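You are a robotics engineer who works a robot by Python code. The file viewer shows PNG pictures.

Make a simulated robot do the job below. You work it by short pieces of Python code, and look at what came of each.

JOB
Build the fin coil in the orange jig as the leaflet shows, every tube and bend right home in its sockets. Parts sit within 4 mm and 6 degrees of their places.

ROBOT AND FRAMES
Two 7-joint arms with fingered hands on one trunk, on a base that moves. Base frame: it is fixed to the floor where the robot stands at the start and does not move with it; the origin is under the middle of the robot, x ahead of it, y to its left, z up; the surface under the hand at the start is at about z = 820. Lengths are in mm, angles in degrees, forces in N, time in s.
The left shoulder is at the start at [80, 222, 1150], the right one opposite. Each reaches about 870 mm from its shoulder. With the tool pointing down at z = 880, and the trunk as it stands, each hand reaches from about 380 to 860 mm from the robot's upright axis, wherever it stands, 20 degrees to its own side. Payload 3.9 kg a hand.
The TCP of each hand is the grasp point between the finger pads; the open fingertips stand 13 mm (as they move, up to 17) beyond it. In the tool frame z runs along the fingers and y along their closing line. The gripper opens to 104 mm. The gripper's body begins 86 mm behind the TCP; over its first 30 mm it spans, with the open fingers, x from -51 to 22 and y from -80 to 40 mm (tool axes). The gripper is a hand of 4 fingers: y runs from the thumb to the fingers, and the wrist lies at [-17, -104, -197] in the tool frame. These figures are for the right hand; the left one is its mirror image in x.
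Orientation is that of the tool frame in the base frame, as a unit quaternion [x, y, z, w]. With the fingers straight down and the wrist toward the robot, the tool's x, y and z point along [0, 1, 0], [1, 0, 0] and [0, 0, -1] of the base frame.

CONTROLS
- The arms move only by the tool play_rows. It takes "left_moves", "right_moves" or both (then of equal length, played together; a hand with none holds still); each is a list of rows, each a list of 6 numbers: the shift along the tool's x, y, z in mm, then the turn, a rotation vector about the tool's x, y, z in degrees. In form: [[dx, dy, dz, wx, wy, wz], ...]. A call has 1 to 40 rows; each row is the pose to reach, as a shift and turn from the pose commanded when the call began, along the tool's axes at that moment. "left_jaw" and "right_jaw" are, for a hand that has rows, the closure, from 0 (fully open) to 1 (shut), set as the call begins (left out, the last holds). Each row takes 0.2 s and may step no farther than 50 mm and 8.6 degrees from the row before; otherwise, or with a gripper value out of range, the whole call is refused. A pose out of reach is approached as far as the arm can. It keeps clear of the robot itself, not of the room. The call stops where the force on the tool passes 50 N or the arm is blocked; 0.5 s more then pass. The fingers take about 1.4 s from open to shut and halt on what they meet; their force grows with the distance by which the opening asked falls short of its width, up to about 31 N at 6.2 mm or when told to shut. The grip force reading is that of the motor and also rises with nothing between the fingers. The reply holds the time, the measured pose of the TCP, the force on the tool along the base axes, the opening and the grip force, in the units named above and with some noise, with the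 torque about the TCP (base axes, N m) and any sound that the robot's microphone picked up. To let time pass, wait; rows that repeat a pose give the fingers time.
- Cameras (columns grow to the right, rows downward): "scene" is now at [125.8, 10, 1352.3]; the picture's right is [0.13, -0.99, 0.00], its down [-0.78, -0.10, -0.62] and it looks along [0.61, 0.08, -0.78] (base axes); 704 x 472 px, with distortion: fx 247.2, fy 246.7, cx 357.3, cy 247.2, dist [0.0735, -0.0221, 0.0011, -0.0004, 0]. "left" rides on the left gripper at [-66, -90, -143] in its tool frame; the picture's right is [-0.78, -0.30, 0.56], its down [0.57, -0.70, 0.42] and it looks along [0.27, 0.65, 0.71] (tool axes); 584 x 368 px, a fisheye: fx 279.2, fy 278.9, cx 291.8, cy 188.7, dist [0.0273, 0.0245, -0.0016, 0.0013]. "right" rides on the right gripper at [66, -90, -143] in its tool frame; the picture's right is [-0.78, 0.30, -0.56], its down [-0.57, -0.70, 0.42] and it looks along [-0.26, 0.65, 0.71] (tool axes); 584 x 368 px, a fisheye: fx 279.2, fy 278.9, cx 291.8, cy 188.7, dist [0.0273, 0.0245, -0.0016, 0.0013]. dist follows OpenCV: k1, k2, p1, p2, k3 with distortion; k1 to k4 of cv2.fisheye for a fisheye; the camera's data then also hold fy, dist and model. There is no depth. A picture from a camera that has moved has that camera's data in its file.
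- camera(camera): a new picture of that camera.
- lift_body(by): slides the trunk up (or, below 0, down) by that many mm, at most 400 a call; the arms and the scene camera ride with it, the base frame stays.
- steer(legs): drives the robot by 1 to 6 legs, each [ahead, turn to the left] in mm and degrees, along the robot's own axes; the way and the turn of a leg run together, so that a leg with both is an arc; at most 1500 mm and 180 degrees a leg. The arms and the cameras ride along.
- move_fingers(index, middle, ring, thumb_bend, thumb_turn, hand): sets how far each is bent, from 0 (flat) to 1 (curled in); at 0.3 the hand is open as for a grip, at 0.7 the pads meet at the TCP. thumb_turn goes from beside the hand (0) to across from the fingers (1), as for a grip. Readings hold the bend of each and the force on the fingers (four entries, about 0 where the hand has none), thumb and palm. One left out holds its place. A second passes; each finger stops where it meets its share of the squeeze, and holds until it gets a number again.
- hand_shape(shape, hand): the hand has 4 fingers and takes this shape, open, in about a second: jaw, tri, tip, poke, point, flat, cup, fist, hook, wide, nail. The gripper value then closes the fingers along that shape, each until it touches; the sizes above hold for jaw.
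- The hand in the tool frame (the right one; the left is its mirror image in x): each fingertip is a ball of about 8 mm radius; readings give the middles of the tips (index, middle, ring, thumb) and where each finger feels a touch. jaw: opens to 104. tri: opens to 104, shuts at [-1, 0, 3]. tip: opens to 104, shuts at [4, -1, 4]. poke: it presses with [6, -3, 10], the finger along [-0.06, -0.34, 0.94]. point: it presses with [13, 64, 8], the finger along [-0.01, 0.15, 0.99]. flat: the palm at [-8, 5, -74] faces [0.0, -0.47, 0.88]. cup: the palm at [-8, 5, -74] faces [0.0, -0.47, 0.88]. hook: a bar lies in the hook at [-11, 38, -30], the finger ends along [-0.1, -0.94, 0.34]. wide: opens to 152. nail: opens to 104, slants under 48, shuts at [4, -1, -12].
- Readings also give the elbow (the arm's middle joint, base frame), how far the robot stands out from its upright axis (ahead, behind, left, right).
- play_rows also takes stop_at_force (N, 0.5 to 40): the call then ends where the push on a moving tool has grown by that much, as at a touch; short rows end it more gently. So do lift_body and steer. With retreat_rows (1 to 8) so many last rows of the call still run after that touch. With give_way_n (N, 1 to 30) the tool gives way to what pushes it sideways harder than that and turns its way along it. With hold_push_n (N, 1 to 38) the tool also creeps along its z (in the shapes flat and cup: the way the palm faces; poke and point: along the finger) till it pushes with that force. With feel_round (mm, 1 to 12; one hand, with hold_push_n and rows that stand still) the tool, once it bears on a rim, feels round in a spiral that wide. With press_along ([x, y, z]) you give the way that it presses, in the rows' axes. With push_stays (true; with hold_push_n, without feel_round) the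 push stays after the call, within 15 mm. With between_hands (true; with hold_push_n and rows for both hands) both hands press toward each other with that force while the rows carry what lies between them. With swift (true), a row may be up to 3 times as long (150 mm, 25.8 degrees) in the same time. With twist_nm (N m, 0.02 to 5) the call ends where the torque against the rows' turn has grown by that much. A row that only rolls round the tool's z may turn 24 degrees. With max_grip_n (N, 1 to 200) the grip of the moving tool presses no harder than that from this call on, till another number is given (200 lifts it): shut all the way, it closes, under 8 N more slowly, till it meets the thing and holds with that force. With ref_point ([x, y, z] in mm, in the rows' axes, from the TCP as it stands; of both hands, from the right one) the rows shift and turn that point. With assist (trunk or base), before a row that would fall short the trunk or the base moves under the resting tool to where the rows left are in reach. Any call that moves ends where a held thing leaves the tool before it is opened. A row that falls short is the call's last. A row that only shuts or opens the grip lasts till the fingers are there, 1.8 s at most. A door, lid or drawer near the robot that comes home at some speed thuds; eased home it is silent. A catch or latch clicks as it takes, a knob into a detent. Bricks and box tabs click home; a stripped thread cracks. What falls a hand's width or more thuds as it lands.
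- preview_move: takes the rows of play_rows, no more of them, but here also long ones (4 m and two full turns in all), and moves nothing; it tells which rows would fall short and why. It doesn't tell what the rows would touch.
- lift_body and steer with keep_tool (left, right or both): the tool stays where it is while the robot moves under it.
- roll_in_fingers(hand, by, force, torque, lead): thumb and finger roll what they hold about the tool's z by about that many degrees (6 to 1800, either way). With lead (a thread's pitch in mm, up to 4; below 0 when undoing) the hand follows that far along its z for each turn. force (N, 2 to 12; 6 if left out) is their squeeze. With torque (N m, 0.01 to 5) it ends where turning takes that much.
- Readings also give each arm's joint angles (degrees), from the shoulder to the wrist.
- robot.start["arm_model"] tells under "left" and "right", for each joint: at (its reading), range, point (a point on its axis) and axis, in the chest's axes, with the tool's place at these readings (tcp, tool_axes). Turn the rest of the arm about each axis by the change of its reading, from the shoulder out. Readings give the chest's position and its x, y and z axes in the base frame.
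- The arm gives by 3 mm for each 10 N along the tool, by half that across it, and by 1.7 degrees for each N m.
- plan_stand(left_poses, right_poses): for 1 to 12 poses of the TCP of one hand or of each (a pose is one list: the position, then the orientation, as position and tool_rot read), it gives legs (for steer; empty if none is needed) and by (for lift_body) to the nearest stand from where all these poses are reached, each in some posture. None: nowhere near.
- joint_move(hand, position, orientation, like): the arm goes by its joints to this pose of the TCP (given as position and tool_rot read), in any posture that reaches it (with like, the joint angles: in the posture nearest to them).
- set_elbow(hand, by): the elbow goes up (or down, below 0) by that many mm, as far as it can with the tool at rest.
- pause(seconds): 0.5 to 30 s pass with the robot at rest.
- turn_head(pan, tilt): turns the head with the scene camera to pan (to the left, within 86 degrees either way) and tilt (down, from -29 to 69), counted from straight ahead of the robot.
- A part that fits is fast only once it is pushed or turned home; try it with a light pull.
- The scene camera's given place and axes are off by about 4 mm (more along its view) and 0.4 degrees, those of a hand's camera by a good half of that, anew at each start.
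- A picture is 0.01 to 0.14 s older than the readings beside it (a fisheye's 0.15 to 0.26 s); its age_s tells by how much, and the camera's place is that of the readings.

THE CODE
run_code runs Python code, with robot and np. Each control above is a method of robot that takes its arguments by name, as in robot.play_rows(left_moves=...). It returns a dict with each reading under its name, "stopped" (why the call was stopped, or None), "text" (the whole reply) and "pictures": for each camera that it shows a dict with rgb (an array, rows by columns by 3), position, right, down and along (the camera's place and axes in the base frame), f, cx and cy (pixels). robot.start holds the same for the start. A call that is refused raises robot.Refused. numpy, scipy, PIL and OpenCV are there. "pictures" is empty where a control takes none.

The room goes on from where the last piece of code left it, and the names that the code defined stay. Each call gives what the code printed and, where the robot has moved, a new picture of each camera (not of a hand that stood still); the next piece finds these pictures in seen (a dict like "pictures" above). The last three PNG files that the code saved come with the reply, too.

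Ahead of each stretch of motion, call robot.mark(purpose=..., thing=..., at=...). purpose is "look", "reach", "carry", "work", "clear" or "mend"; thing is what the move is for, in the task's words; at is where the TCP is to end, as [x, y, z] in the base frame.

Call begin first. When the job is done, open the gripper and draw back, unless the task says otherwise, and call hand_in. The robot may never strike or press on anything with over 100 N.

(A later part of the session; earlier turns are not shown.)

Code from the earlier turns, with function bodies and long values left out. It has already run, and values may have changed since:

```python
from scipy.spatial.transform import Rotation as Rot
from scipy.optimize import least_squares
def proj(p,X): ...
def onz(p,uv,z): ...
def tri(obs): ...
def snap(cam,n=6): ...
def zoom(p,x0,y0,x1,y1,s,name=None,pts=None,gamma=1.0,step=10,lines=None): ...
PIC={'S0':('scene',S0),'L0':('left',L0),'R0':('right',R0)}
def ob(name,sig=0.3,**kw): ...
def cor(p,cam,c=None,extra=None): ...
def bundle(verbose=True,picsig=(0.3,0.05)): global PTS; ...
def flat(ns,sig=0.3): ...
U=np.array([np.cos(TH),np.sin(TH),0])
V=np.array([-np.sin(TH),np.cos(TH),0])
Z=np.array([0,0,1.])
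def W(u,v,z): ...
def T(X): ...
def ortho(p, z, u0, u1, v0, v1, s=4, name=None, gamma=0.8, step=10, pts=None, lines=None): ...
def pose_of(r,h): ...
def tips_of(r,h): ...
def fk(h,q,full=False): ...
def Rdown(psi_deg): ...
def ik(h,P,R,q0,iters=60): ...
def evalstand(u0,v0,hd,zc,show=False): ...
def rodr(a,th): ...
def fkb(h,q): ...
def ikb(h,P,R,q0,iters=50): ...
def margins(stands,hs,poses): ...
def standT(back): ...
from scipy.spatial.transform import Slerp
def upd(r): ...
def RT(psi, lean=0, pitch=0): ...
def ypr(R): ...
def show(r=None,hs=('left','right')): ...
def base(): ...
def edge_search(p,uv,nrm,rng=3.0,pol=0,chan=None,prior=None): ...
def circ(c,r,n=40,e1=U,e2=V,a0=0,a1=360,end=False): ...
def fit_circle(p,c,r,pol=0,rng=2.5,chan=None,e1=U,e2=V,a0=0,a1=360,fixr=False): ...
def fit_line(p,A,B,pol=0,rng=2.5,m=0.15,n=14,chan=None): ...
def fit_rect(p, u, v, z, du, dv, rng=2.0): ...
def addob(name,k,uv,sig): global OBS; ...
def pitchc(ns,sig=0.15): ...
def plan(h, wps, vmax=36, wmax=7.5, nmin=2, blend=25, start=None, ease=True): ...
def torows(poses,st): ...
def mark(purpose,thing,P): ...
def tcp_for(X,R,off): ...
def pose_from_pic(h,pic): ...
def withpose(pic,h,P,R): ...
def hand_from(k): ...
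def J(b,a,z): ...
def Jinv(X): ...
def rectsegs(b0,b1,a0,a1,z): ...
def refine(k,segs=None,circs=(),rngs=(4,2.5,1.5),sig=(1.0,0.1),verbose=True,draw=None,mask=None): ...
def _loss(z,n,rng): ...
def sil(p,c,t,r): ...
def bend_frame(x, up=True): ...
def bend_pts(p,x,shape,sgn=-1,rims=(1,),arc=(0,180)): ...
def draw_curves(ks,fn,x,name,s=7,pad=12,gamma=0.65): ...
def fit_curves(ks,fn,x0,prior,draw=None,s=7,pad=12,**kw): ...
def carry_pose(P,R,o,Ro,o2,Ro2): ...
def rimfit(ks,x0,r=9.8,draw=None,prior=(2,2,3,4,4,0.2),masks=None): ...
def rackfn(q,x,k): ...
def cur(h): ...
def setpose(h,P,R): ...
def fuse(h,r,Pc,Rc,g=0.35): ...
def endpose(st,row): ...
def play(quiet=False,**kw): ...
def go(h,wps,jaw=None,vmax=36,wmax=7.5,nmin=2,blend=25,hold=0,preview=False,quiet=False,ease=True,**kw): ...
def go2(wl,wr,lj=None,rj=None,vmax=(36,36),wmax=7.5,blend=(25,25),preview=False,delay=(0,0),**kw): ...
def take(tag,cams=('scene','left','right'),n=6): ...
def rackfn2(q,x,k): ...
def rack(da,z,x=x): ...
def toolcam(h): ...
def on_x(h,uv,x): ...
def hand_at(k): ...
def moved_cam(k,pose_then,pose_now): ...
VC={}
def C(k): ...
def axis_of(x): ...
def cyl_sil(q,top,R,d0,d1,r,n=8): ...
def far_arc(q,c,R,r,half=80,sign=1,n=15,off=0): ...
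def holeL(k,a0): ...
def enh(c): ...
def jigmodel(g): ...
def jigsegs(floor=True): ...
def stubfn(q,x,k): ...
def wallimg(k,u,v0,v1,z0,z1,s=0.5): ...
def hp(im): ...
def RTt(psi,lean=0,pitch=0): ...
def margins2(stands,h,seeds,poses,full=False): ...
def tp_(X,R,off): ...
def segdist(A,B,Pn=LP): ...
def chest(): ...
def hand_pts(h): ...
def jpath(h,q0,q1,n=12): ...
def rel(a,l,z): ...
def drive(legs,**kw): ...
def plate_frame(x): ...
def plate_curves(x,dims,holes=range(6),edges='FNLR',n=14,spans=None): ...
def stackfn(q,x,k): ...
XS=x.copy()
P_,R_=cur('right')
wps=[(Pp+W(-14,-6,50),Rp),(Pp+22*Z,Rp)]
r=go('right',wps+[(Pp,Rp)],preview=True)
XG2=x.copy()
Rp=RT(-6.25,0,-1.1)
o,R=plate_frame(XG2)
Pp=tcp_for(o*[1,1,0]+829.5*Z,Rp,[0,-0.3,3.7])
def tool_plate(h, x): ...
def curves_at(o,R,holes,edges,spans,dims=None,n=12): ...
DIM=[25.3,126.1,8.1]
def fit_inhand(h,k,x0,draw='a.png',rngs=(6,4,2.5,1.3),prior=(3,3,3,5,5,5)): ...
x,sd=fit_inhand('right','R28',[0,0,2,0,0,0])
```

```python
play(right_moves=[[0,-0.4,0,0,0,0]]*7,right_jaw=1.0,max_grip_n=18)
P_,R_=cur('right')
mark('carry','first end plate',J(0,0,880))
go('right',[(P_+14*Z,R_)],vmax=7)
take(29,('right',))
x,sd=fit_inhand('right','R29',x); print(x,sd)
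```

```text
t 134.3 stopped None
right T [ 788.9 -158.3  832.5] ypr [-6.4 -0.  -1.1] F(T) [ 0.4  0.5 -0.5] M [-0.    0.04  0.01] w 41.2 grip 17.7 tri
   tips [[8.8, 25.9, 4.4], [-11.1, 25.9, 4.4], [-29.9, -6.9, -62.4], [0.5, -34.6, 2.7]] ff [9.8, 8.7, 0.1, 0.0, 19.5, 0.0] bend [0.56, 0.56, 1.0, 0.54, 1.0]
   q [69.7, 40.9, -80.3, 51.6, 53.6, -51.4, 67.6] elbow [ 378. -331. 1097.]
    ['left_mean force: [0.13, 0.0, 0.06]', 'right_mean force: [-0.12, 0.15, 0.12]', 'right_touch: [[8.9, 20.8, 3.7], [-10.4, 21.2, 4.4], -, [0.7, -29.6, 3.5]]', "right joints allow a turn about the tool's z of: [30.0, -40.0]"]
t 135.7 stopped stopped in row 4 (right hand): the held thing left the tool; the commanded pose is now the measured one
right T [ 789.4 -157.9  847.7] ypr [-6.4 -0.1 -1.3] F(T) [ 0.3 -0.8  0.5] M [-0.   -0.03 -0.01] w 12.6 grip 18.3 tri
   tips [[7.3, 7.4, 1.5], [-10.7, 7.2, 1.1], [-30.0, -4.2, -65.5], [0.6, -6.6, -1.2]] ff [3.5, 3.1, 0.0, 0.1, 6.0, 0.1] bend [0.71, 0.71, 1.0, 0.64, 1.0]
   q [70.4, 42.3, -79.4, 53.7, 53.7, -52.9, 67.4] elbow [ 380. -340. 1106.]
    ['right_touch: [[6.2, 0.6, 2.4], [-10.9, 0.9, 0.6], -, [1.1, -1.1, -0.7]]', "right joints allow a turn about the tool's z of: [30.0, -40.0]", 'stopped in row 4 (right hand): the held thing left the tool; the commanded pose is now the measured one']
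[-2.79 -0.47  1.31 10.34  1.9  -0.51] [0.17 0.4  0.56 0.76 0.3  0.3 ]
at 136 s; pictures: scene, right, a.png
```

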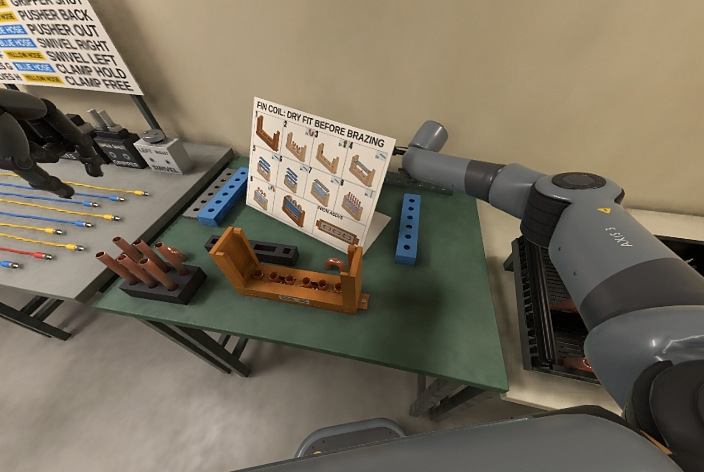

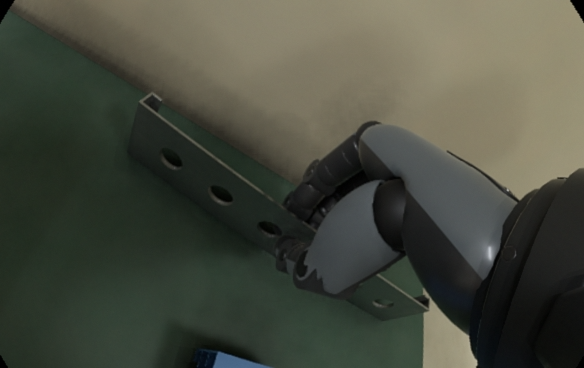

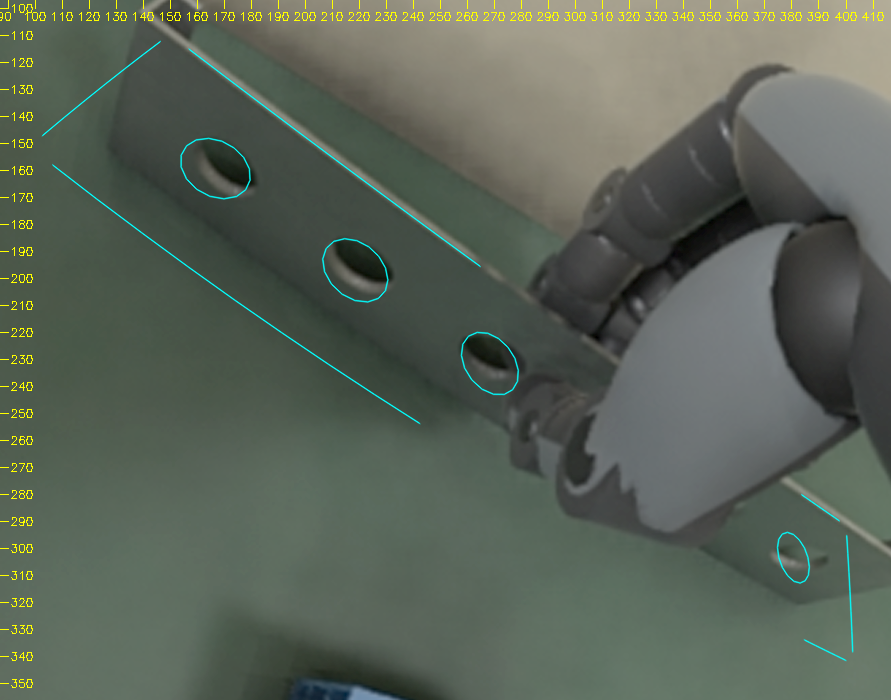

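```python
take(30,('scene','right'))
q=dict(toolcam('right')); q['rgb']=PIC['R30'][1]['rgb']; VC['tool']=q
def fn(q,x,k_):
    o,R=tool_plate('right',x); return curves_at(o,R,[5,4,3,0],'FNL',[(30,120),(-100,-122)],n=9)
x,sd=fit_curves(['tool'],fn,[0,-0.5,2,-90,0,0],[3,3,5,8,5,5],rngs=(8,6,4,2.5,1.3),draw='a.png',pad=15); print(x,sd)
o,R=tool_plate('right',x); P_,R_=cur('right'); print('centre',T(P_+R_@o),'axes',T((R_@R).T))
zoom(PIC['R30'][1],115,80,215,200,10,'b.png',gamma=0.55)
XIN=x.copy()
```

```text
[ -3.23   1.94   2.85 -86.53  -1.37   0.5 ] [0.17 0.21 0.34 0.42 0.29 0.1 ]
centre [ 791.08 -161.36  844.9 ] axes [[ 0.04  0.01  1.  ]
 [ 0.13  0.99 -0.01]
 [-0.99  0.13  0.04]]
at 136 s; pictures: a.png, b.png
```

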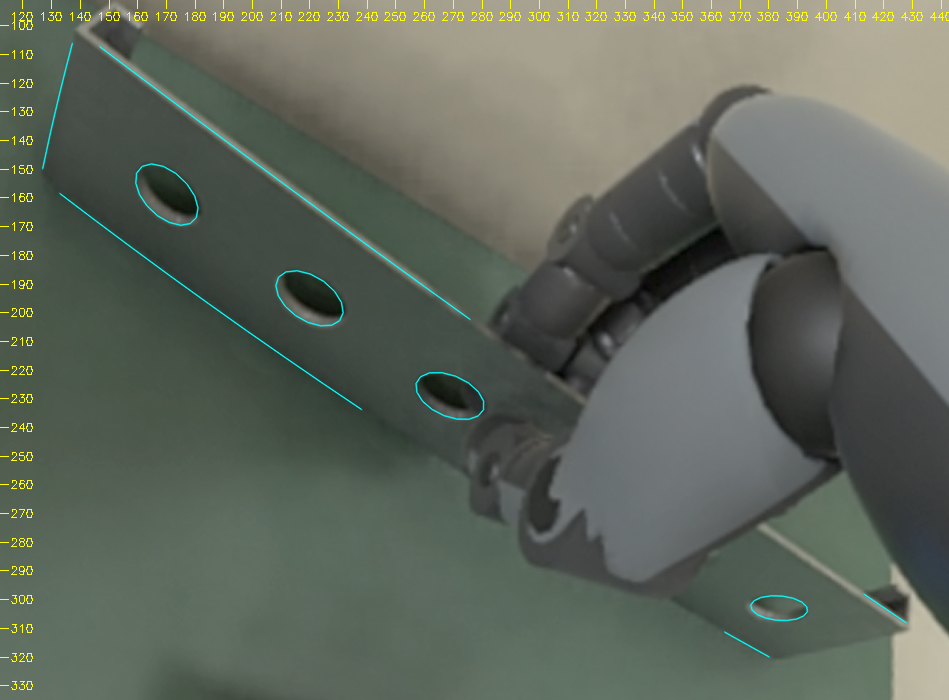

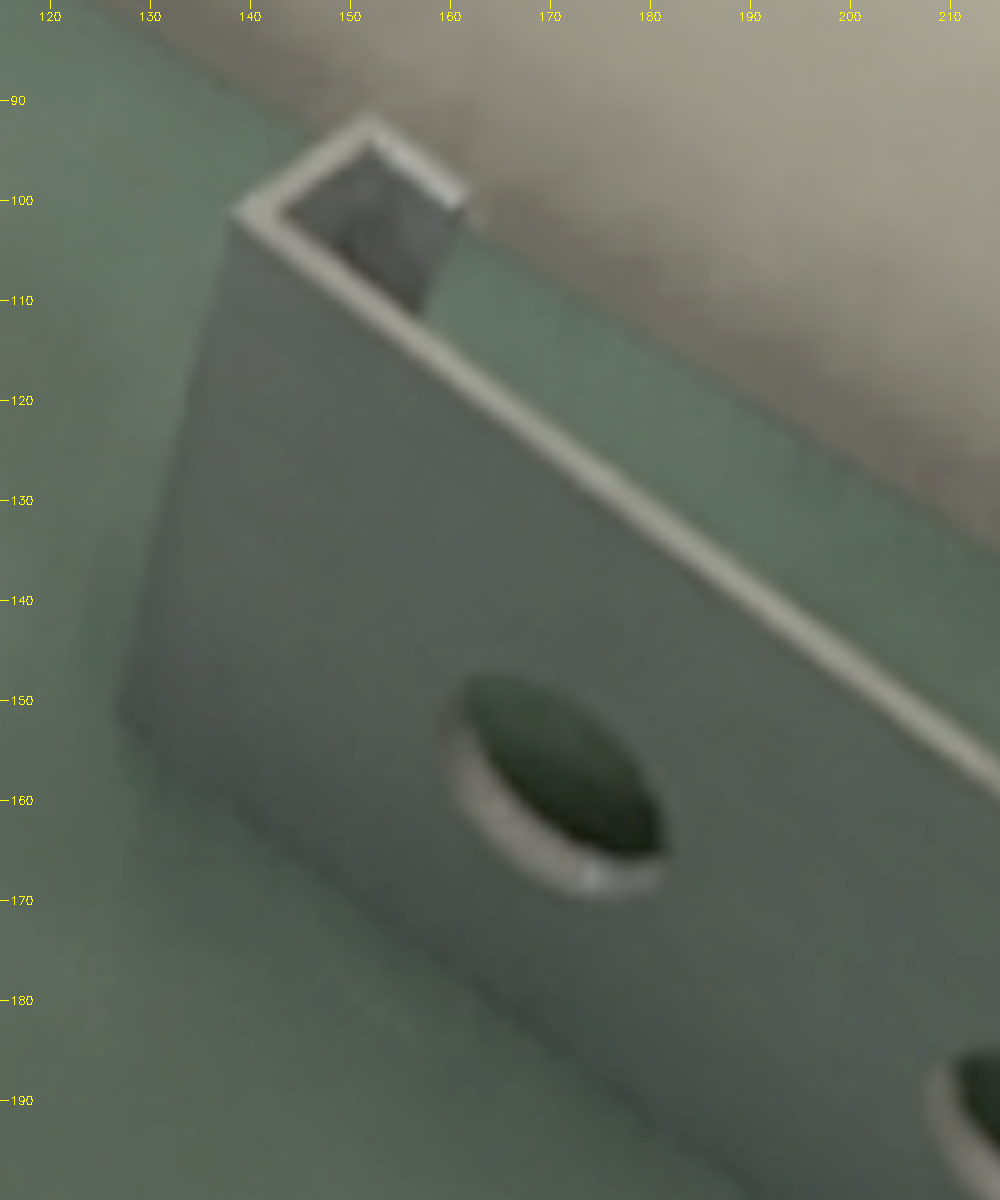

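```python
import inspect
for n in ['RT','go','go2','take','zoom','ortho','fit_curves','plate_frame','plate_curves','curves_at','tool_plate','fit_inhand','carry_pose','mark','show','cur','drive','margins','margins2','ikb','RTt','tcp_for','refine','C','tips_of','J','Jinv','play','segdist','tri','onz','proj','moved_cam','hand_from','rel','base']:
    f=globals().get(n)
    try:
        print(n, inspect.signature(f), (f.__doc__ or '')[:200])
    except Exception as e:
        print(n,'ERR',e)
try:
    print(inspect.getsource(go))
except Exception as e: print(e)
take(31,('scene','right')) if False else None
```

```text
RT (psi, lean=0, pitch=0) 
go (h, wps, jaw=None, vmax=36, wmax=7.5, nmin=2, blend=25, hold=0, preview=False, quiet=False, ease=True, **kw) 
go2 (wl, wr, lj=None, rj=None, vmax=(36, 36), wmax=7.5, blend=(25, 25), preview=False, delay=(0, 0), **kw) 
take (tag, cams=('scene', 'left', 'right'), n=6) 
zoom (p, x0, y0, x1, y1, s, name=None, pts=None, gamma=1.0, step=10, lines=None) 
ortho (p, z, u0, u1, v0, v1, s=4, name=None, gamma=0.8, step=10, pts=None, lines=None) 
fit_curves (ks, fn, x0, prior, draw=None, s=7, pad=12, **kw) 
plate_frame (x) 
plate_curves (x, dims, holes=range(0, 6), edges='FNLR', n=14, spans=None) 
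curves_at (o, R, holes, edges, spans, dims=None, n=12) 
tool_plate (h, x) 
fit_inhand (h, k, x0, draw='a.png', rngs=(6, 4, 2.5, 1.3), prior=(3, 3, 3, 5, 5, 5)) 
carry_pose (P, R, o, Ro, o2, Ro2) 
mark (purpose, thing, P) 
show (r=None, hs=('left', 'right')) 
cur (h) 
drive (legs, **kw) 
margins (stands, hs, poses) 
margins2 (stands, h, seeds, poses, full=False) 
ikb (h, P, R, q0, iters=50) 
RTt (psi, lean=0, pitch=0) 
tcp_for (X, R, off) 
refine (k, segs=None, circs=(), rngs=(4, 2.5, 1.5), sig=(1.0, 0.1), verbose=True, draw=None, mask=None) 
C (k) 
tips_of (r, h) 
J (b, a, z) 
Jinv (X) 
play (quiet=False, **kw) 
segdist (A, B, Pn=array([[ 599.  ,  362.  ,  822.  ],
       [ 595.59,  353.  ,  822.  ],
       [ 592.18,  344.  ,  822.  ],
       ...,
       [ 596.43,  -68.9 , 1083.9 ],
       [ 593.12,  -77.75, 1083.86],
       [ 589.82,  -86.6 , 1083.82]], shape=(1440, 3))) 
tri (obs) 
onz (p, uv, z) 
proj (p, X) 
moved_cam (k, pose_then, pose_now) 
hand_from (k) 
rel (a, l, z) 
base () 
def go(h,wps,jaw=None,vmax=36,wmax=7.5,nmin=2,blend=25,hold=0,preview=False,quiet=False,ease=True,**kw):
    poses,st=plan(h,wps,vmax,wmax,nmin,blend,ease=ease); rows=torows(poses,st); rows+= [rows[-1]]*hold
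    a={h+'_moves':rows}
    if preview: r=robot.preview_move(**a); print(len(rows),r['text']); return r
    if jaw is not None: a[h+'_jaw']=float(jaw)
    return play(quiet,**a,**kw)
at 136 s; pictures: none, as the robot has not moved
```

```python
take(31,('scene','right','left'))
from PIL import Image
for k,n in (('S31','a.png'),('R31','b.png'),('L31','c.png')):
    p=PIC[k]; im=np.clip(p['rgb'],0,255).astype(np.uint8)
    Image.fromarray(im).resize((im.shape[1]*2,im.shape[0]*2),Image.BICUBIC).save(n)
show()
```

```text
Traceback (most recent call last):
  File "code96", line 4, in <module>
    p=PIC[k]; im=np.clip(p['rgb'],0,255).astype(np.uint8)
                         ~^^^^^^^
TypeError: tuple indices must be integers or slices, not str
at 136 s; pictures: none, as the robot has not moved
```

```python
def sv(k,n,s=2,gamma=0.85):
    im=(255*(np.clip(PIC[k][1]['rgb'],0,255)/255.)**gamma).astype(np.uint8)
    Image.fromarray(im).resize((int(im.shape[1]*s),int(im.shape[0]*s)),Image.BICUBIC).save(n)
for k,n in (('S31','a.png'),('R31','b.png'),('L31','c.png')): sv(k,n)
show()
```

```text
t 135.7 stopped stopped in row 4 (right hand): the held thing left the tool; the commanded pose is now the measured one
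left T [ 278.   320.9 1139.9] ypr [13.8  0.  -0.2] F(T) [-0.   0.4 -0.6] M [-0.02  0.05  0.04] w 31.4 grip 0.1 tip
   tips [[-9.1, 21.4, 3.1], [10.8, -4.3, -46.4], [30.7, -6.5, -53.3], [-0.1, -22.5, 1.8]] ff [0.1, 0.1, 0.0, 0.0, 0.0, 0.0] bend [0.59, 0.93, 0.95, 0.57, 1.0]
   q [20.3, 74.9, 19.2, 131.9, 80.1, -99.9, 37.3] elbow [ -78.  386. 1096.]
right T [ 789.4 -157.9  847.7] ypr [-6.4 -0.1 -1.3] F(T) [ 0.3 -0.8  0.5] M [-0.   -0.03 -0.01] w 12.6 grip 18.3 tri
   tips [[7.3, 7.4, 1.5], [-10.7, 7.2, 1.1], [-30.0, -4.2, -65.5], [0.6, -6.6, -1.2]] ff [3.5, 3.1, 0.0, 0.1, 6.0, 0.1] bend [0.71, 0.71, 1.0, 0.64, 1.0]
   q [70.4, 42.3, -79.4, 53.7, 53.7, -52.9, 67.4] elbow [ 380. -340. 1106.]
    ['right_touch: [[6.2, 0.6, 2.4], [-10.9, 0.9, 0.6], -, [1.1, -1.1, -0.7]]', "right joints allow a turn about the tool's z of: [30.0, -40.0]", 'stopped in row 4 (right hand): the held thing left the tool; the commanded pose is now the measured one']
at 136 s; pictures: a.png, b.png, c.png
```

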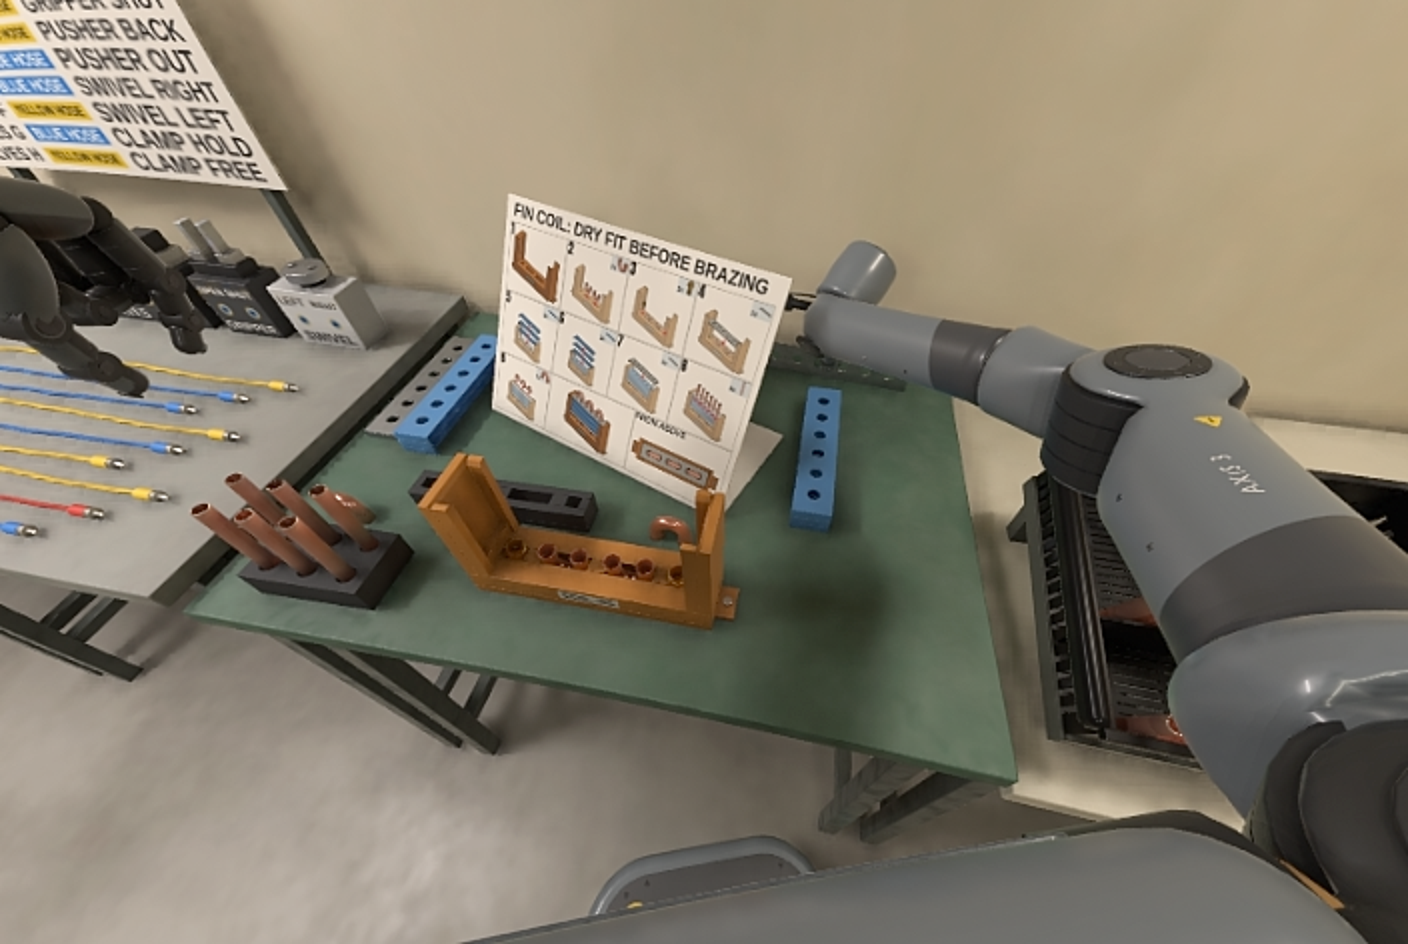

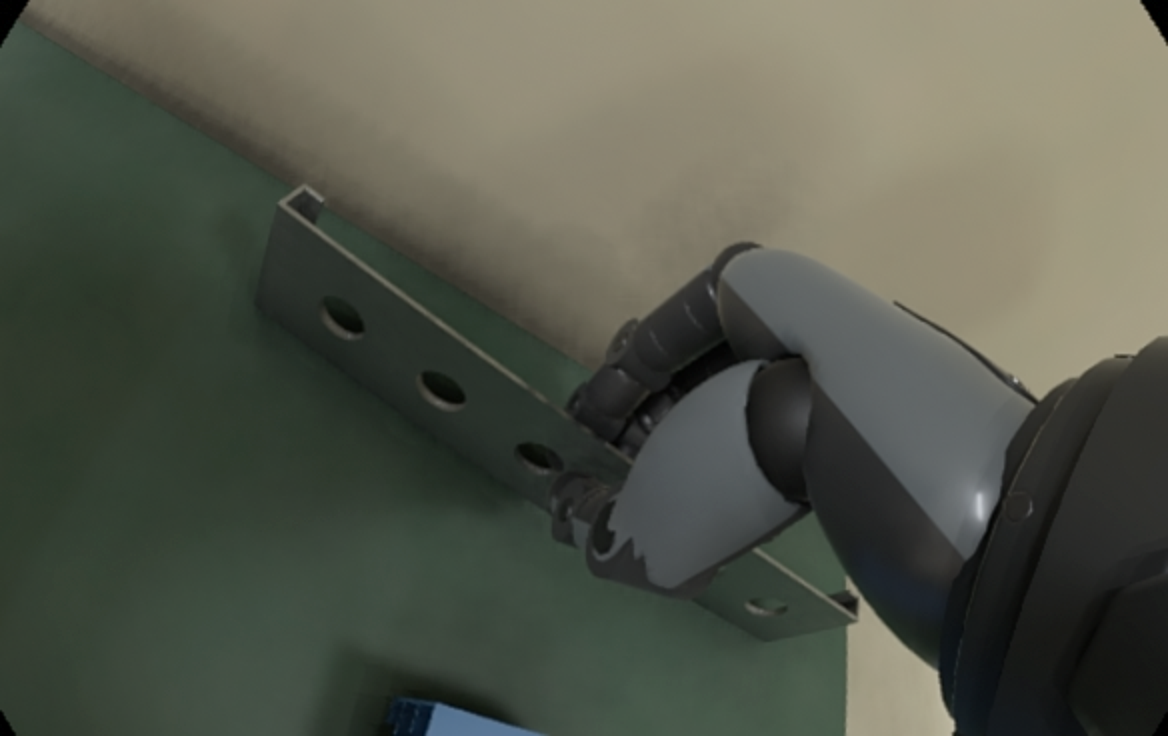

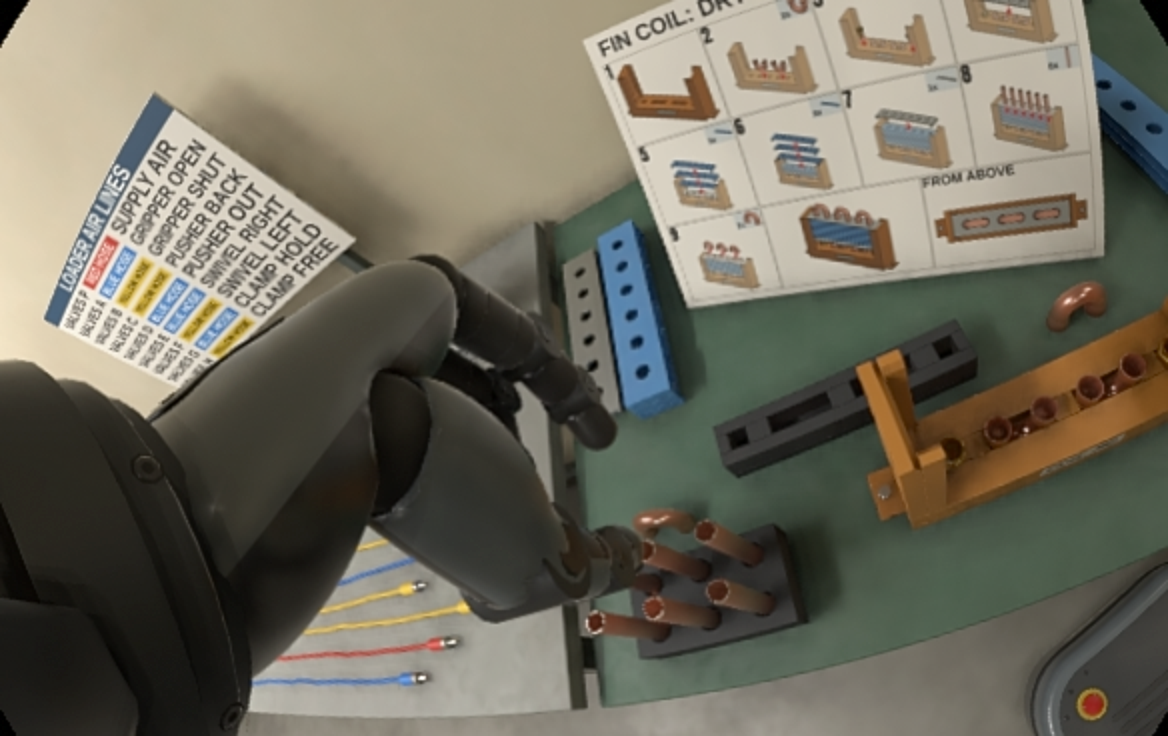

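```python
print(XIN,DIM)
ot,Rt=tool_plate('right',XIN)
def corners(o,R,hh=11.6):
    eb,ea,ez=R.T
    return np.array([o+sb*25.25*eb+sa*126.1*ea-k*hh*ez for sb in(-1,1) for sa in(-1,1) for k in(0,1)])
P0,R0=cur('right'); print(T(corners(P0+R0@ot,R0@Rt)).round(1))
for pit in (30,35,40,45):
    R=RT(90,0,pit); cs=T(corners(R@ot,R@Rt)); 
    # level the long axis
    o2=R@ot; R2=R@Rt; ea=R2[:,1]; print(pit,'ea',T(ea).round(3),'ez',T(R2[:,2]).round(3),'low',cs[np.argsort(cs[:,2])[:2]].round(1))
```

```text
[ -3.23   1.94   2.85 -86.53  -1.37   0.5 ] [25.3, 126.1, 8.1]
[[ 773.4 -286.5  821.1]
 [ 784.9 -288.   820.6]
 [ 806.8  -36.5  818.3]
 [ 818.3  -38.1  817.8]
 [ 775.3 -286.2  871.5]
 [ 786.8 -287.7  871.1]
 [ 808.8  -36.2  868.7]
 [ 820.2  -37.8  868.3]]
30 ea [-1.    0.01 -0.02] ez [-0.02 -0.83  0.55] low [[-122.4   -2.4  -33.3]
 [ 129.8   -5.6  -28.5]]
35 ea [-1.    0.01 -0.02] ez [-0.02 -0.78  0.62] low [[-122.4   -5.3  -33. ]
 [ 129.8   -8.1  -27.9]]
40 ea [-1.    0.01 -0.02] ez [-0.02 -0.73  0.69] low [[-122.4   -8.2  -32.4]
 [ 129.8  -10.5  -27. ]]
45 ea [-1.    0.01 -0.02] ez [-0.02 -0.66  0.75] low [[-122.4  -11.   -31.6]
 [ 129.8  -12.8  -26. ]]
at 136 s; pictures: none, as the robot has not moved
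```

```python
wp=[(W(786,-162,905),RT(-2,0,0)),(W(700,-250,925),RT(45,0,10)),(W(590,-286,900),RT(86,0,30)),(W(575,-288,872),RT(90,0,38))]
r=go('right',wp+[(W(575,-288,851),RT(90,0,38)),(W(575,-262,851),RT(90,0,38)),(W(575,-258,880),RT(90,0,25)),(W(575,-268,880),RT(90,0,0)),(W(575,-268,833),RT(90,0,0))],preview=True,vmax=45,wmax=8.4)
poses,st=plan('right',wp)
for P,R in poses:
    cs=T(corners(P+R@ot,R@Rt)); w=P+R@np.array([-17,-104,-197.])
    print(T(P).round(),ypr(R).round(),'zmin',cs[:,2].min().round(),'v',cs[:,1].min().round(),cs[:,1].max().round(),'u',cs[:,0].min().round(),cs[:,0].max().round(),'wrist',T(w).round(),segdist(P,w).round())
```

```text
22 every row is in reach
right fingertips at the last pose, as now bent (base frame): [[476.0, -404.0, 831.0], [493.0, -409.0, 832.0], [508.0, -425.0, 898.0], [478.0, -419.0, 834.0]]
[ 788. -159.  865.] [-5. -0. -1.] zmin 835.0 v -289.0 -37.0 u 775.0 816.0 wrist [ 680. -166. 1061.] 258.0
[ 785. -163.  896.] [-2. -0. -0.] zmin 866.0 v -293.0 -40.0 u 779.0 806.0 wrist [ 680. -177. 1093.] 267.0
[ 775. -174.  908.] [ 4. -0.  1.] zmin 876.0 v -303.0 -50.0 u 768.0 797.0 wrist [ 676. -196. 1107.] 285.0
[ 762. -187.  911.] [11. -1.  3.] zmin 878.0 v -315.0 -63.0 u 739.0 800.0 wrist [ 672. -219. 1113.] 305.0
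[ 748. -201.  914.] [19. -1.  4.] zmin 880.0 v -325.0 -78.0 u 710.0 803.0 wrist [ 669. -241. 1118.] 322.0
[ 735. -214.  917.] [26. -1.  6.] zmin 883.0 v -333.0 -95.0 u 682.0 805.0 wrist [ 666. -262. 1124.] 337.0
[ 722. -227.  920.] [33. -1.  7.] zmin 886.0 v -339.0 -113.0 u 655.0 805.0 wrist [ 665. -281. 1129.] 350.0
[ 709. -241.  923.] [40. -0.  9.] zmin 890.0 v -344.0 -133.0 u 629.0 804.0 wrist [ 664. -299. 1134.] 362.0
[ 694. -251.  923.] [47. -0. 11.] zmin 890.0 v -345.0 -152.0 u 603.0 800.0 wrist [ 661. -309. 1137.] 368.0
[ 677. -258.  920.] [54. -1. 14.] zmin 884.0 v -342.0 -167.0 u 576.0 791.0 wrist [ 655. -307. 1136.] 369.0
[ 659. -263.  916.] [60. -2. 17.] zmin 879.0 v -337.0 -183.0 u 550.0 780.0 wrist [ 648. -304. 1135.] 368.0
[ 641. -269.  912.] [67. -2. 21.] zmin 874.0 v -331.0 -199.0 u 526.0 767.0 wrist [ 640. -299. 1133.] 367.0
[ 623. -275.  908.] [74. -2. 24.] zmin 871.0 v -324.0 -217.0 u 504.0 753.0 wrist [ 630. -292. 1130.] 365.0
[ 606. -281.  904.] [80. -1. 27.] zmin 868.0 v -317.0 -235.0 u 483.0 736.0 wrist [ 619. -285. 1127.] 361.0
[ 589. -286.  895.] [86. -0. 31.] zmin 861.0 v -311.0 -251.0 u 466.0 720.0 wrist [ 606. -273. 1117.] 350.0
[ 579. -287.  880.] [89. -0. 36.] zmin 847.0 v -307.0 -259.0 u 456.0 709.0 wrist [ 597. -257. 1101.] 333.0
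[ 575. -288.  872.] [90.  0. 38.] zmin 839.0 v -306.0 -262.0 u 452.0 705.0 wrist [ 592. -249. 1091.] 324.0
at 136 s; pictures: scene
```

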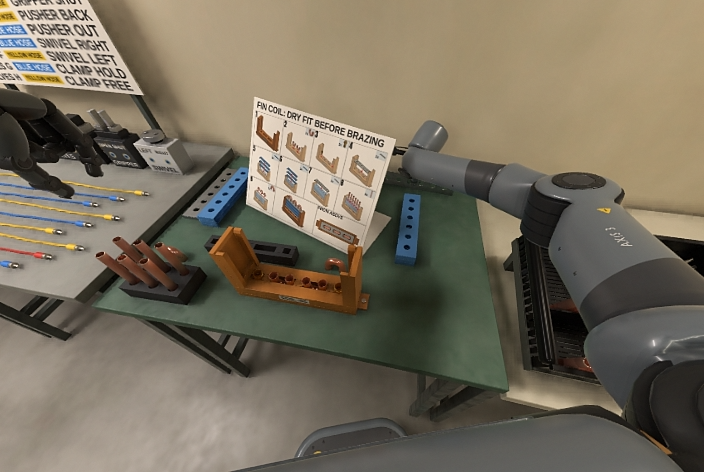

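```python
mark('mend','grey end plate',W(575,-288,851))
r=go('right',wp[:-1]+[(W(575,-288,862),RT(90,0,38))],vmax=32,wmax=7.5)
take(32,('scene','right'))
x,sd=fit_inhand('right','R32',XIN,draw='b.png'); print(x.round(2),sd.round(2))
ot,Rt=tool_plate('right',x); P0,R0=cur('right'); print(T(corners(P0+R0@ot,R0@Rt)).round(1))
sv('S32','a.png')
```

```text
t 139.5 stopped None
right T [ 574.4 -288.6  861.6] ypr [90.   0.1 38.1] F(T) [ 0.2 -0.6 -2.1] M [0.   0.03 0.03] w 1.4 grip 18.5 tri
   tips [[7.0, 5.9, 3.9], [-10.7, 4.2, 3.4], [-30.0, -4.2, -65.5], [0.3, -7.1, 0.6]] ff [8.7, 6.6, 0.0, 0.0, 14.2, 0.0] bend [0.7, 0.71, 1.0, 0.68, 1.0]
   q [65.0, 73.4, -72.9, 98.0, 88.9, -78.0, -32.6] elbow [ 334. -479. 1159.]
    ['right_touch: [[6.7, 0.9, 2.9], [-10.3, -1.4, 2.5], -, [-0.4, -2.0, 1.4]]', "right joints allow a turn about the tool's z of: [190.0, -140.0]"]
[ -4.06   1.36   0.32 -83.41  -1.7    1.6 ] [0.26 0.56 0.87 0.77 0.64 0.18]
[[ 704.8 -308.5  845.9]
 [ 705.2 -300.2  837.8]
 [ 452.8 -301.6  839.7]
 [ 453.2 -293.4  831.5]
 [ 704.9 -273.   881.9]
 [ 705.3 -264.8  873.7]
 [ 452.9 -266.2  875.6]
 [ 453.3 -257.9  867.5]]
at 139 s; pictures: scene, right, b.png, a.png
```

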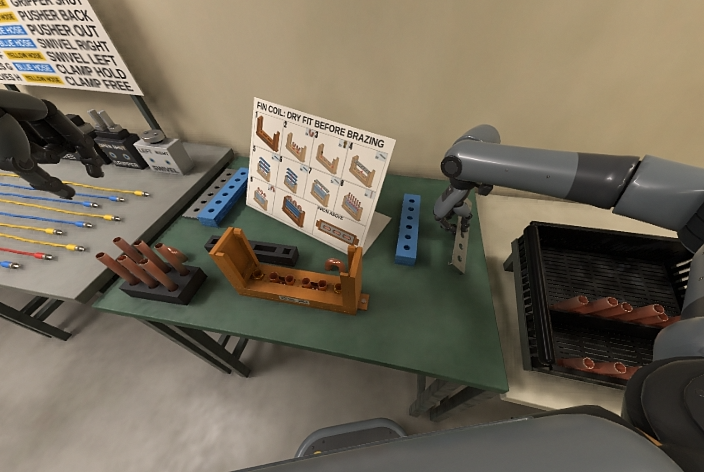

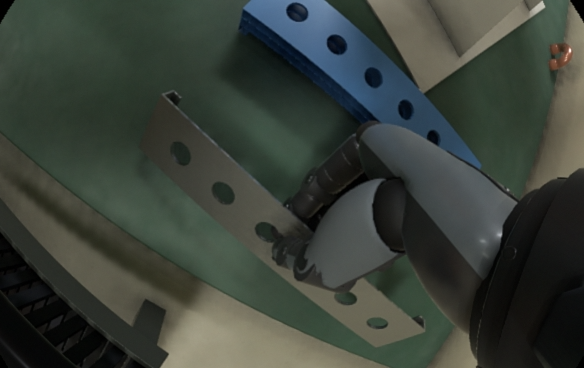

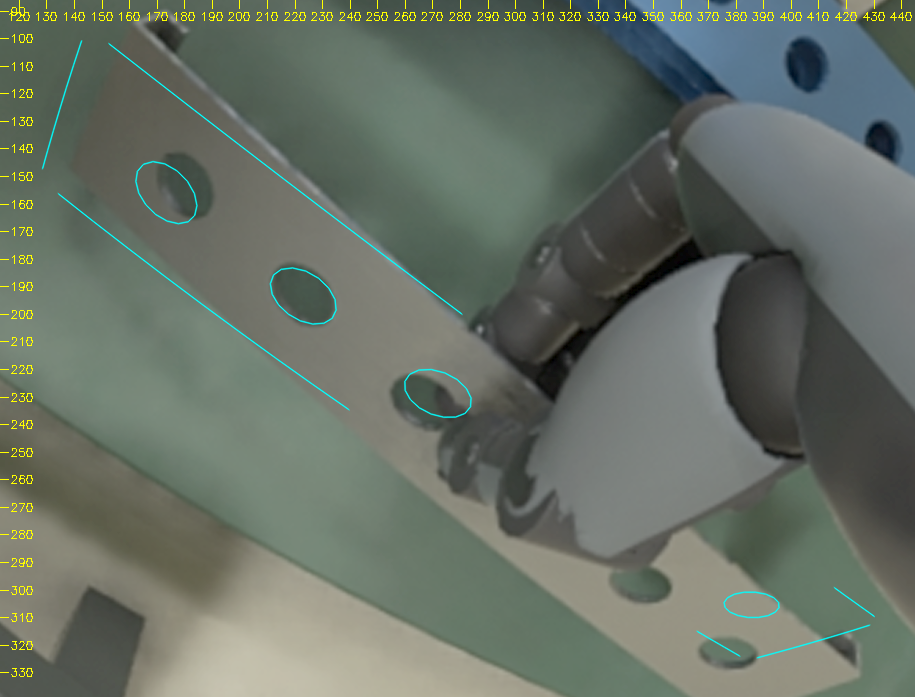

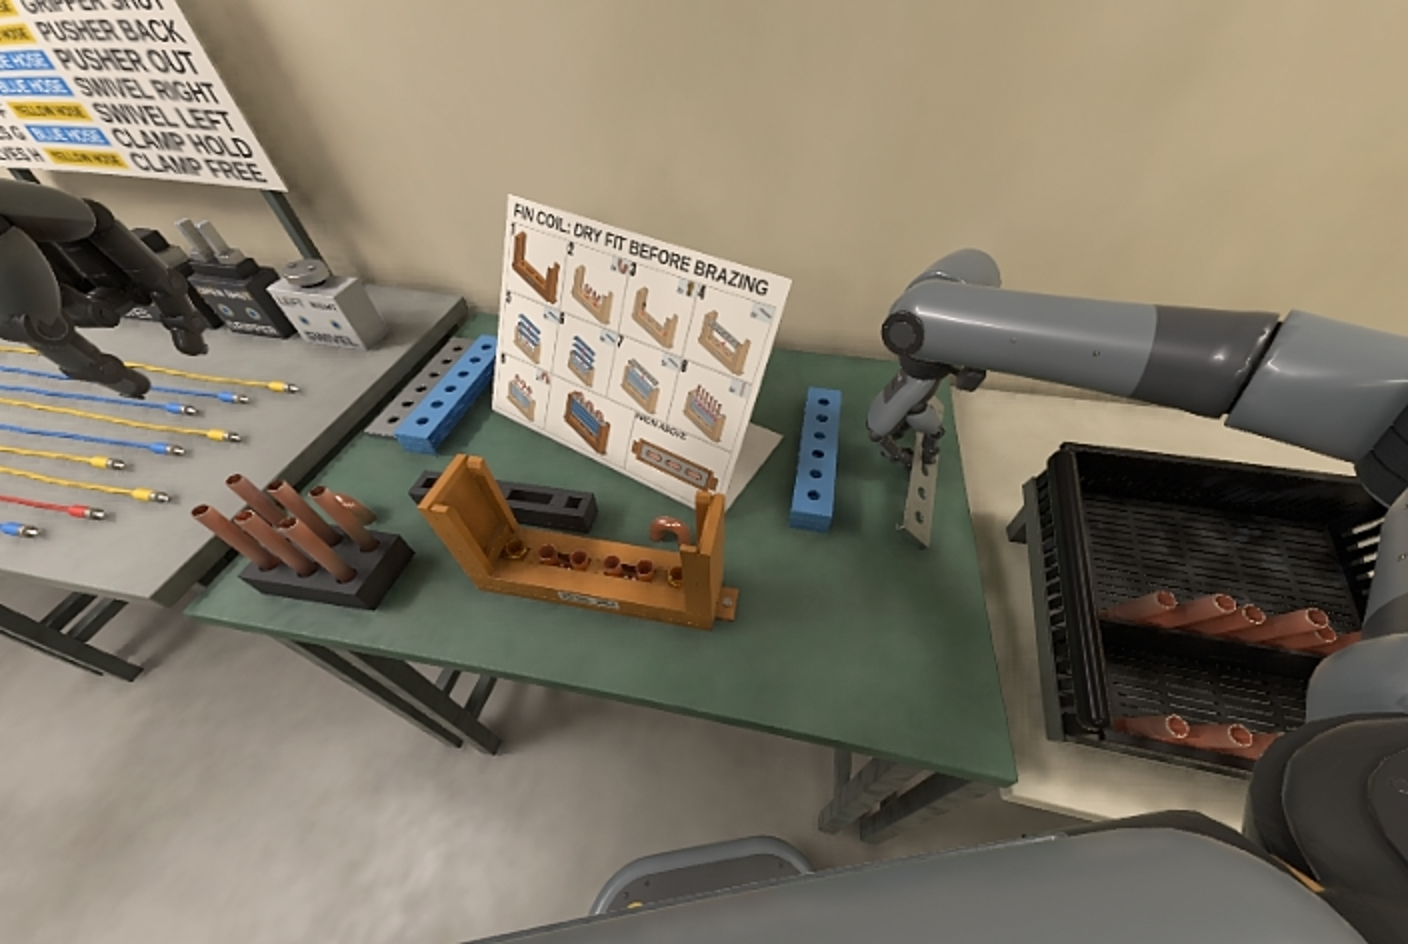

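```python
q=dict(toolcam('right'))
obs={5:(180.5,153.5),4:(223.5,193),3:(266,232),1:(345,299),0:(377,323)}
def f(x):
    o,R=tool_plate('right',x); eb,ea,ez=R.T
    X=[o+(i-2.5)*38*ea for i in obs]+[o+126.1*ea+25.25*eb,o+126.1*ea-25.25*eb,o-126.1*ea+25.25*eb,o-126.1*ea-25.25*eb]
    return (proj(q,np.array(X))-np.array(list(obs.values())+[(163,95),(139,148),(424,331),(376,346)])).ravel()
so=least_squares(f,XIN); print(so.x.round(1),so.fun.round(1))
x,sd=fit_inhand('right','R32',so.x,draw='b.png',rngs=(3,2,1.3)); print(x.round(2),sd.round(2))
ot,Rt=tool_plate('right',x); P0,R0=cur('right'); cs=corners(P0+R0@ot,R0@Rt); print(T(cs).round(1)); print(T((R0@Rt).T).round(3))
c=C('S32'); zoom(c,410,170,500,290,9,'a.png',lines=[proj(c,cs[[0,2,6,4,0]])],pts=proj(c,np.array([P0+R0@ot+(i-2.5)*38*(R0@Rt)[:,1] for i in range(6)])));
```

```text
[ -4.4  -0.5   7.7 -78.   -7.9   7.4] [ 0.6  0.5 -0.2  0.4  0.7  0.1 -0.1 -1.4 -0.4 -0.3 -0.8 -0.3  0.2 -0.2  0.8  0.1 -0.9  1.1]
[ -3.8   -1.24   6.1  -77.03  -7.46   7.41] [0.27 0.33 0.44 0.44 0.41 0.07]
[[ 702.4 -327.7  856.7]
 [ 704.3 -320.5  847.9]
 [ 453.8 -297.3  826.9]
 [ 455.8 -290.1  818. ]
 [ 703.3 -288.6  888.7]
 [ 705.3 -281.4  879.8]
 [ 454.8 -258.2  858.9]
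 [ 456.7 -251.   850. ]]
[[ 0.02  0.77  0.63]
 [-0.99  0.12 -0.12]
 [-0.17 -0.62  0.77]]
at 139 s; pictures: b.png, a.png
```

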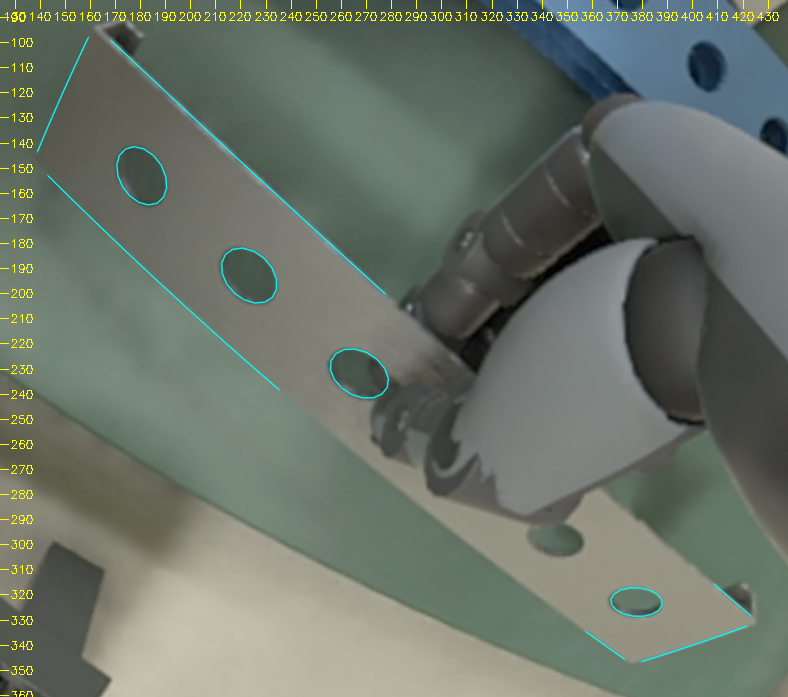

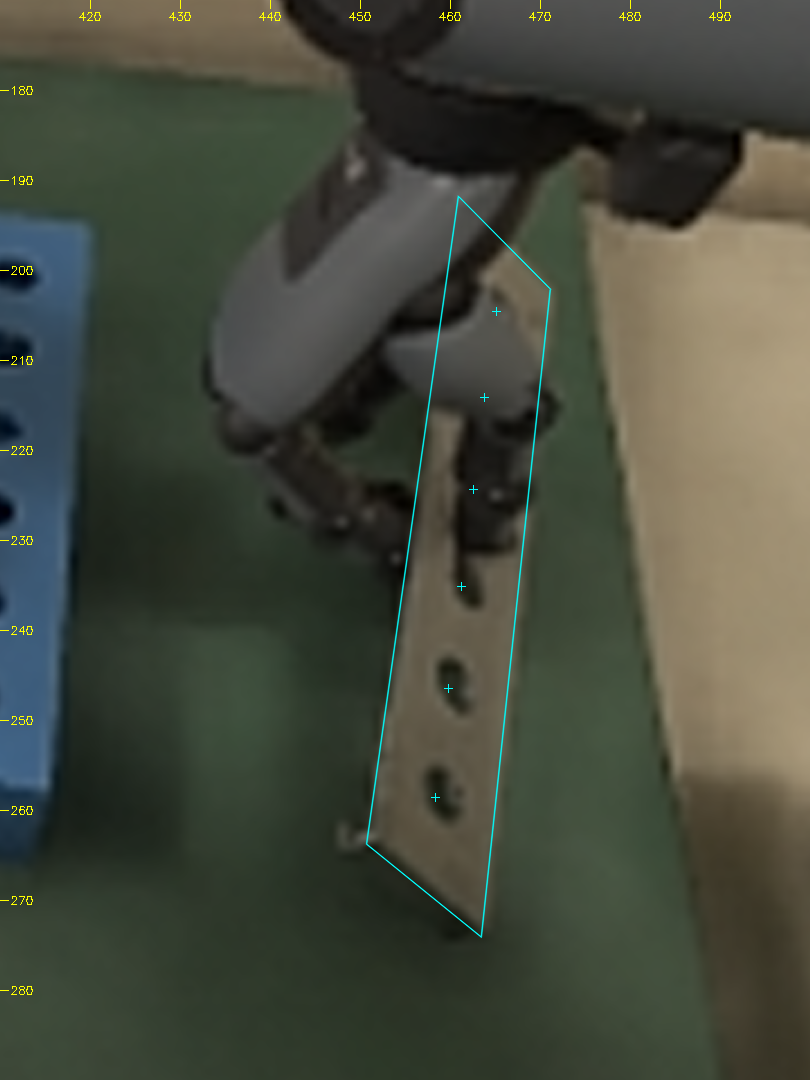

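```python
o,Ro=P0+R0@ot,R0@Rt
a=np.radians(37); eb=np.cos(a)*V+np.sin(a)*Z; ea=-U; ez=np.cross(eb,ea); R2=np.stack([eb,ea,ez],1); print(np.linalg.det(R2),np.linalg.det(Ro),T(ez))
cn=cs[3]+1.5*Z; o2=cn-(126.1*ea-25.25*eb-11.6*ez)
P2,Rh=carry_pose(P0,R0,o,Ro,o2,R2); print(T(P2).round(1),ypr(Rh).round(1),T(corners(o2,R2)).round(1))
for yy in (8,15,22): print(yy,T(P2+np.array([[8,yy,3],[-11,yy,3],[0,-yy,2],[0,45+yy/2,-55]])@Rh.T).round(1))
r=go('right',[(P2,Rh),(P2+22*V,Rh),(P2+26*V+30*Z,RT(90,0,25)),(W(580,-265,875),RT(90,0,-1))],preview=True)
```

```text
1.0000000000000002 1.0000000000000002 [-0.  -0.6  0.8]
[ 578.  -272.4  848.3] [96.7  7.1 39.8] [[ 708.  -297.   828.8]
 [ 708.  -290.1  819.5]
 [ 455.8 -297.   828.8]
 [ 455.8 -290.1  819.5]
 [ 708.  -256.7  859.2]
 [ 708.  -249.7  849.9]
 [ 455.8 -256.7  859.2]
 [ 455.8 -249.7  849.9]]
8 [[ 568.7 -269.3  842. ]
 [ 587.5 -267.1  839.6]
 [ 579.3 -279.8  851.9]
 [ 570.9 -199.9  859.1]]
15 [[ 567.6 -264.   837.5]
 [ 586.3 -261.8  835.2]
 [ 580.5 -285.   856.3]
 [ 570.3 -197.3  856.9]]
22 [[ 566.4 -258.7  833.1]
 [ 585.1 -256.5  830.7]
 [ 581.7 -290.3  860.8]
 [ 569.7 -194.7  854.7]]
10 every row is in reach
right fingertips at the last pose, as now bent (base frame): [[481.0, -404.0, 871.0], [498.0, -410.0, 872.0], [514.0, -424.0, 940.0], [484.0, -418.0, 874.0]]
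at 139 s; pictures: scene
```

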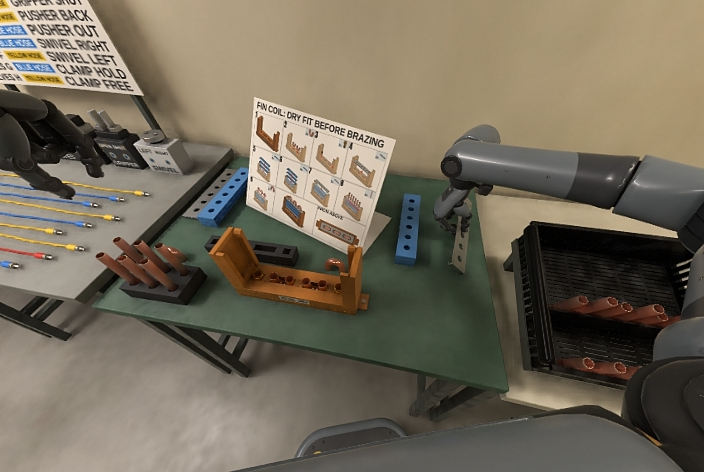

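```python
PV=-298
PA=P2-8*V+0.8*Z
r=go('right',[(P0+2*Z-4*V+0.3*(PA-P0),Slerp([0,1],Rot.from_matrix([R0,Rh]))(0.5).as_matrix()),(PA,Rh)],vmax=8,wmax=3,blend=3)
fo=np.array([-1.5,22,3.])
RB,RC=RT(93,3,30),RT(90,0,20)
PB=tcp_for(W(577,PV+47,834),RB,fo); PC=tcp_for(W(577,PV+64,834.5),RC,fo)
print(T(PB),T(PC))
if r['stopped'] is None and np.linalg.norm(r['right_contact_force'])<8:
    r=go('right',[(PB,RB),(PC,RC),(PC+24*Z,RT(90,0,12))],jaw=0.73,vmax=7,wmax=4,blend=4)
take(33,('scene','right')); sv('S33','a.png'); sv('R33','b.png')
```

```text
t 140.8 stopped None
right T [ 577.5 -281.3  850. ] ypr [96.9  7.3 39.5] F(T) [-0.4 -0.9 -1.3] M [0.02 0.04 0.  ] w 1.4 grip 17.5 tri
   tips [[7.0, 5.9, 3.9], [-10.7, 4.2, 3.4], [-30.0, -4.2, -65.5], [1.7, -6.6, 0.8]] ff [8.7, 6.8, 0.0, 0.0, 14.2, 0.0] bend [0.7, 0.71, 1.0, 0.68, 1.0]
   q [66.2, 66.3, -73.8, 88.8, 92.3, -84.0, -42.5] elbow [ 352. -451. 1144.]
    ['right_touch: [[6.8, 0.9, 2.9], [-9.3, -1.6, 2.1], -, [1.6, -2.4, 2.5]]', "right joints allow a turn about the tool's z of: [210.0, -80.0]"]
[ 577.13 -268.57  847.66] [ 575.5  -253.65  844.84]
t 143.3 stopped None
right T [ 575.  -253.2  869. ] ypr [90.  -0.  11.9] F(T) [ 0.2 -0.1 -0.5] M [-0.03 -0.01 -0.01] w 28.5 grip 0.0 tri
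   tips [[8.8, 21.6, 4.2], [-10.5, 22.1, 3.3], [-29.9, -7.4, -54.2], [0.2, -23.7, 2.4]] ff [0.0, 0.0, 0.1, 0.0, 0.0, 0.0] bend [0.59, 0.59, 0.95, 0.59, 1.0]
   q [58.1, 80.4, -63.8, 98.2, 108.8, -61.9, -46.4] elbow [ 307. -510. 1157.]
    ["right joints allow a turn about the tool's z of: [190.0, -140.0]"]
at 143 s; pictures: scene, right, a.png, b.png
```

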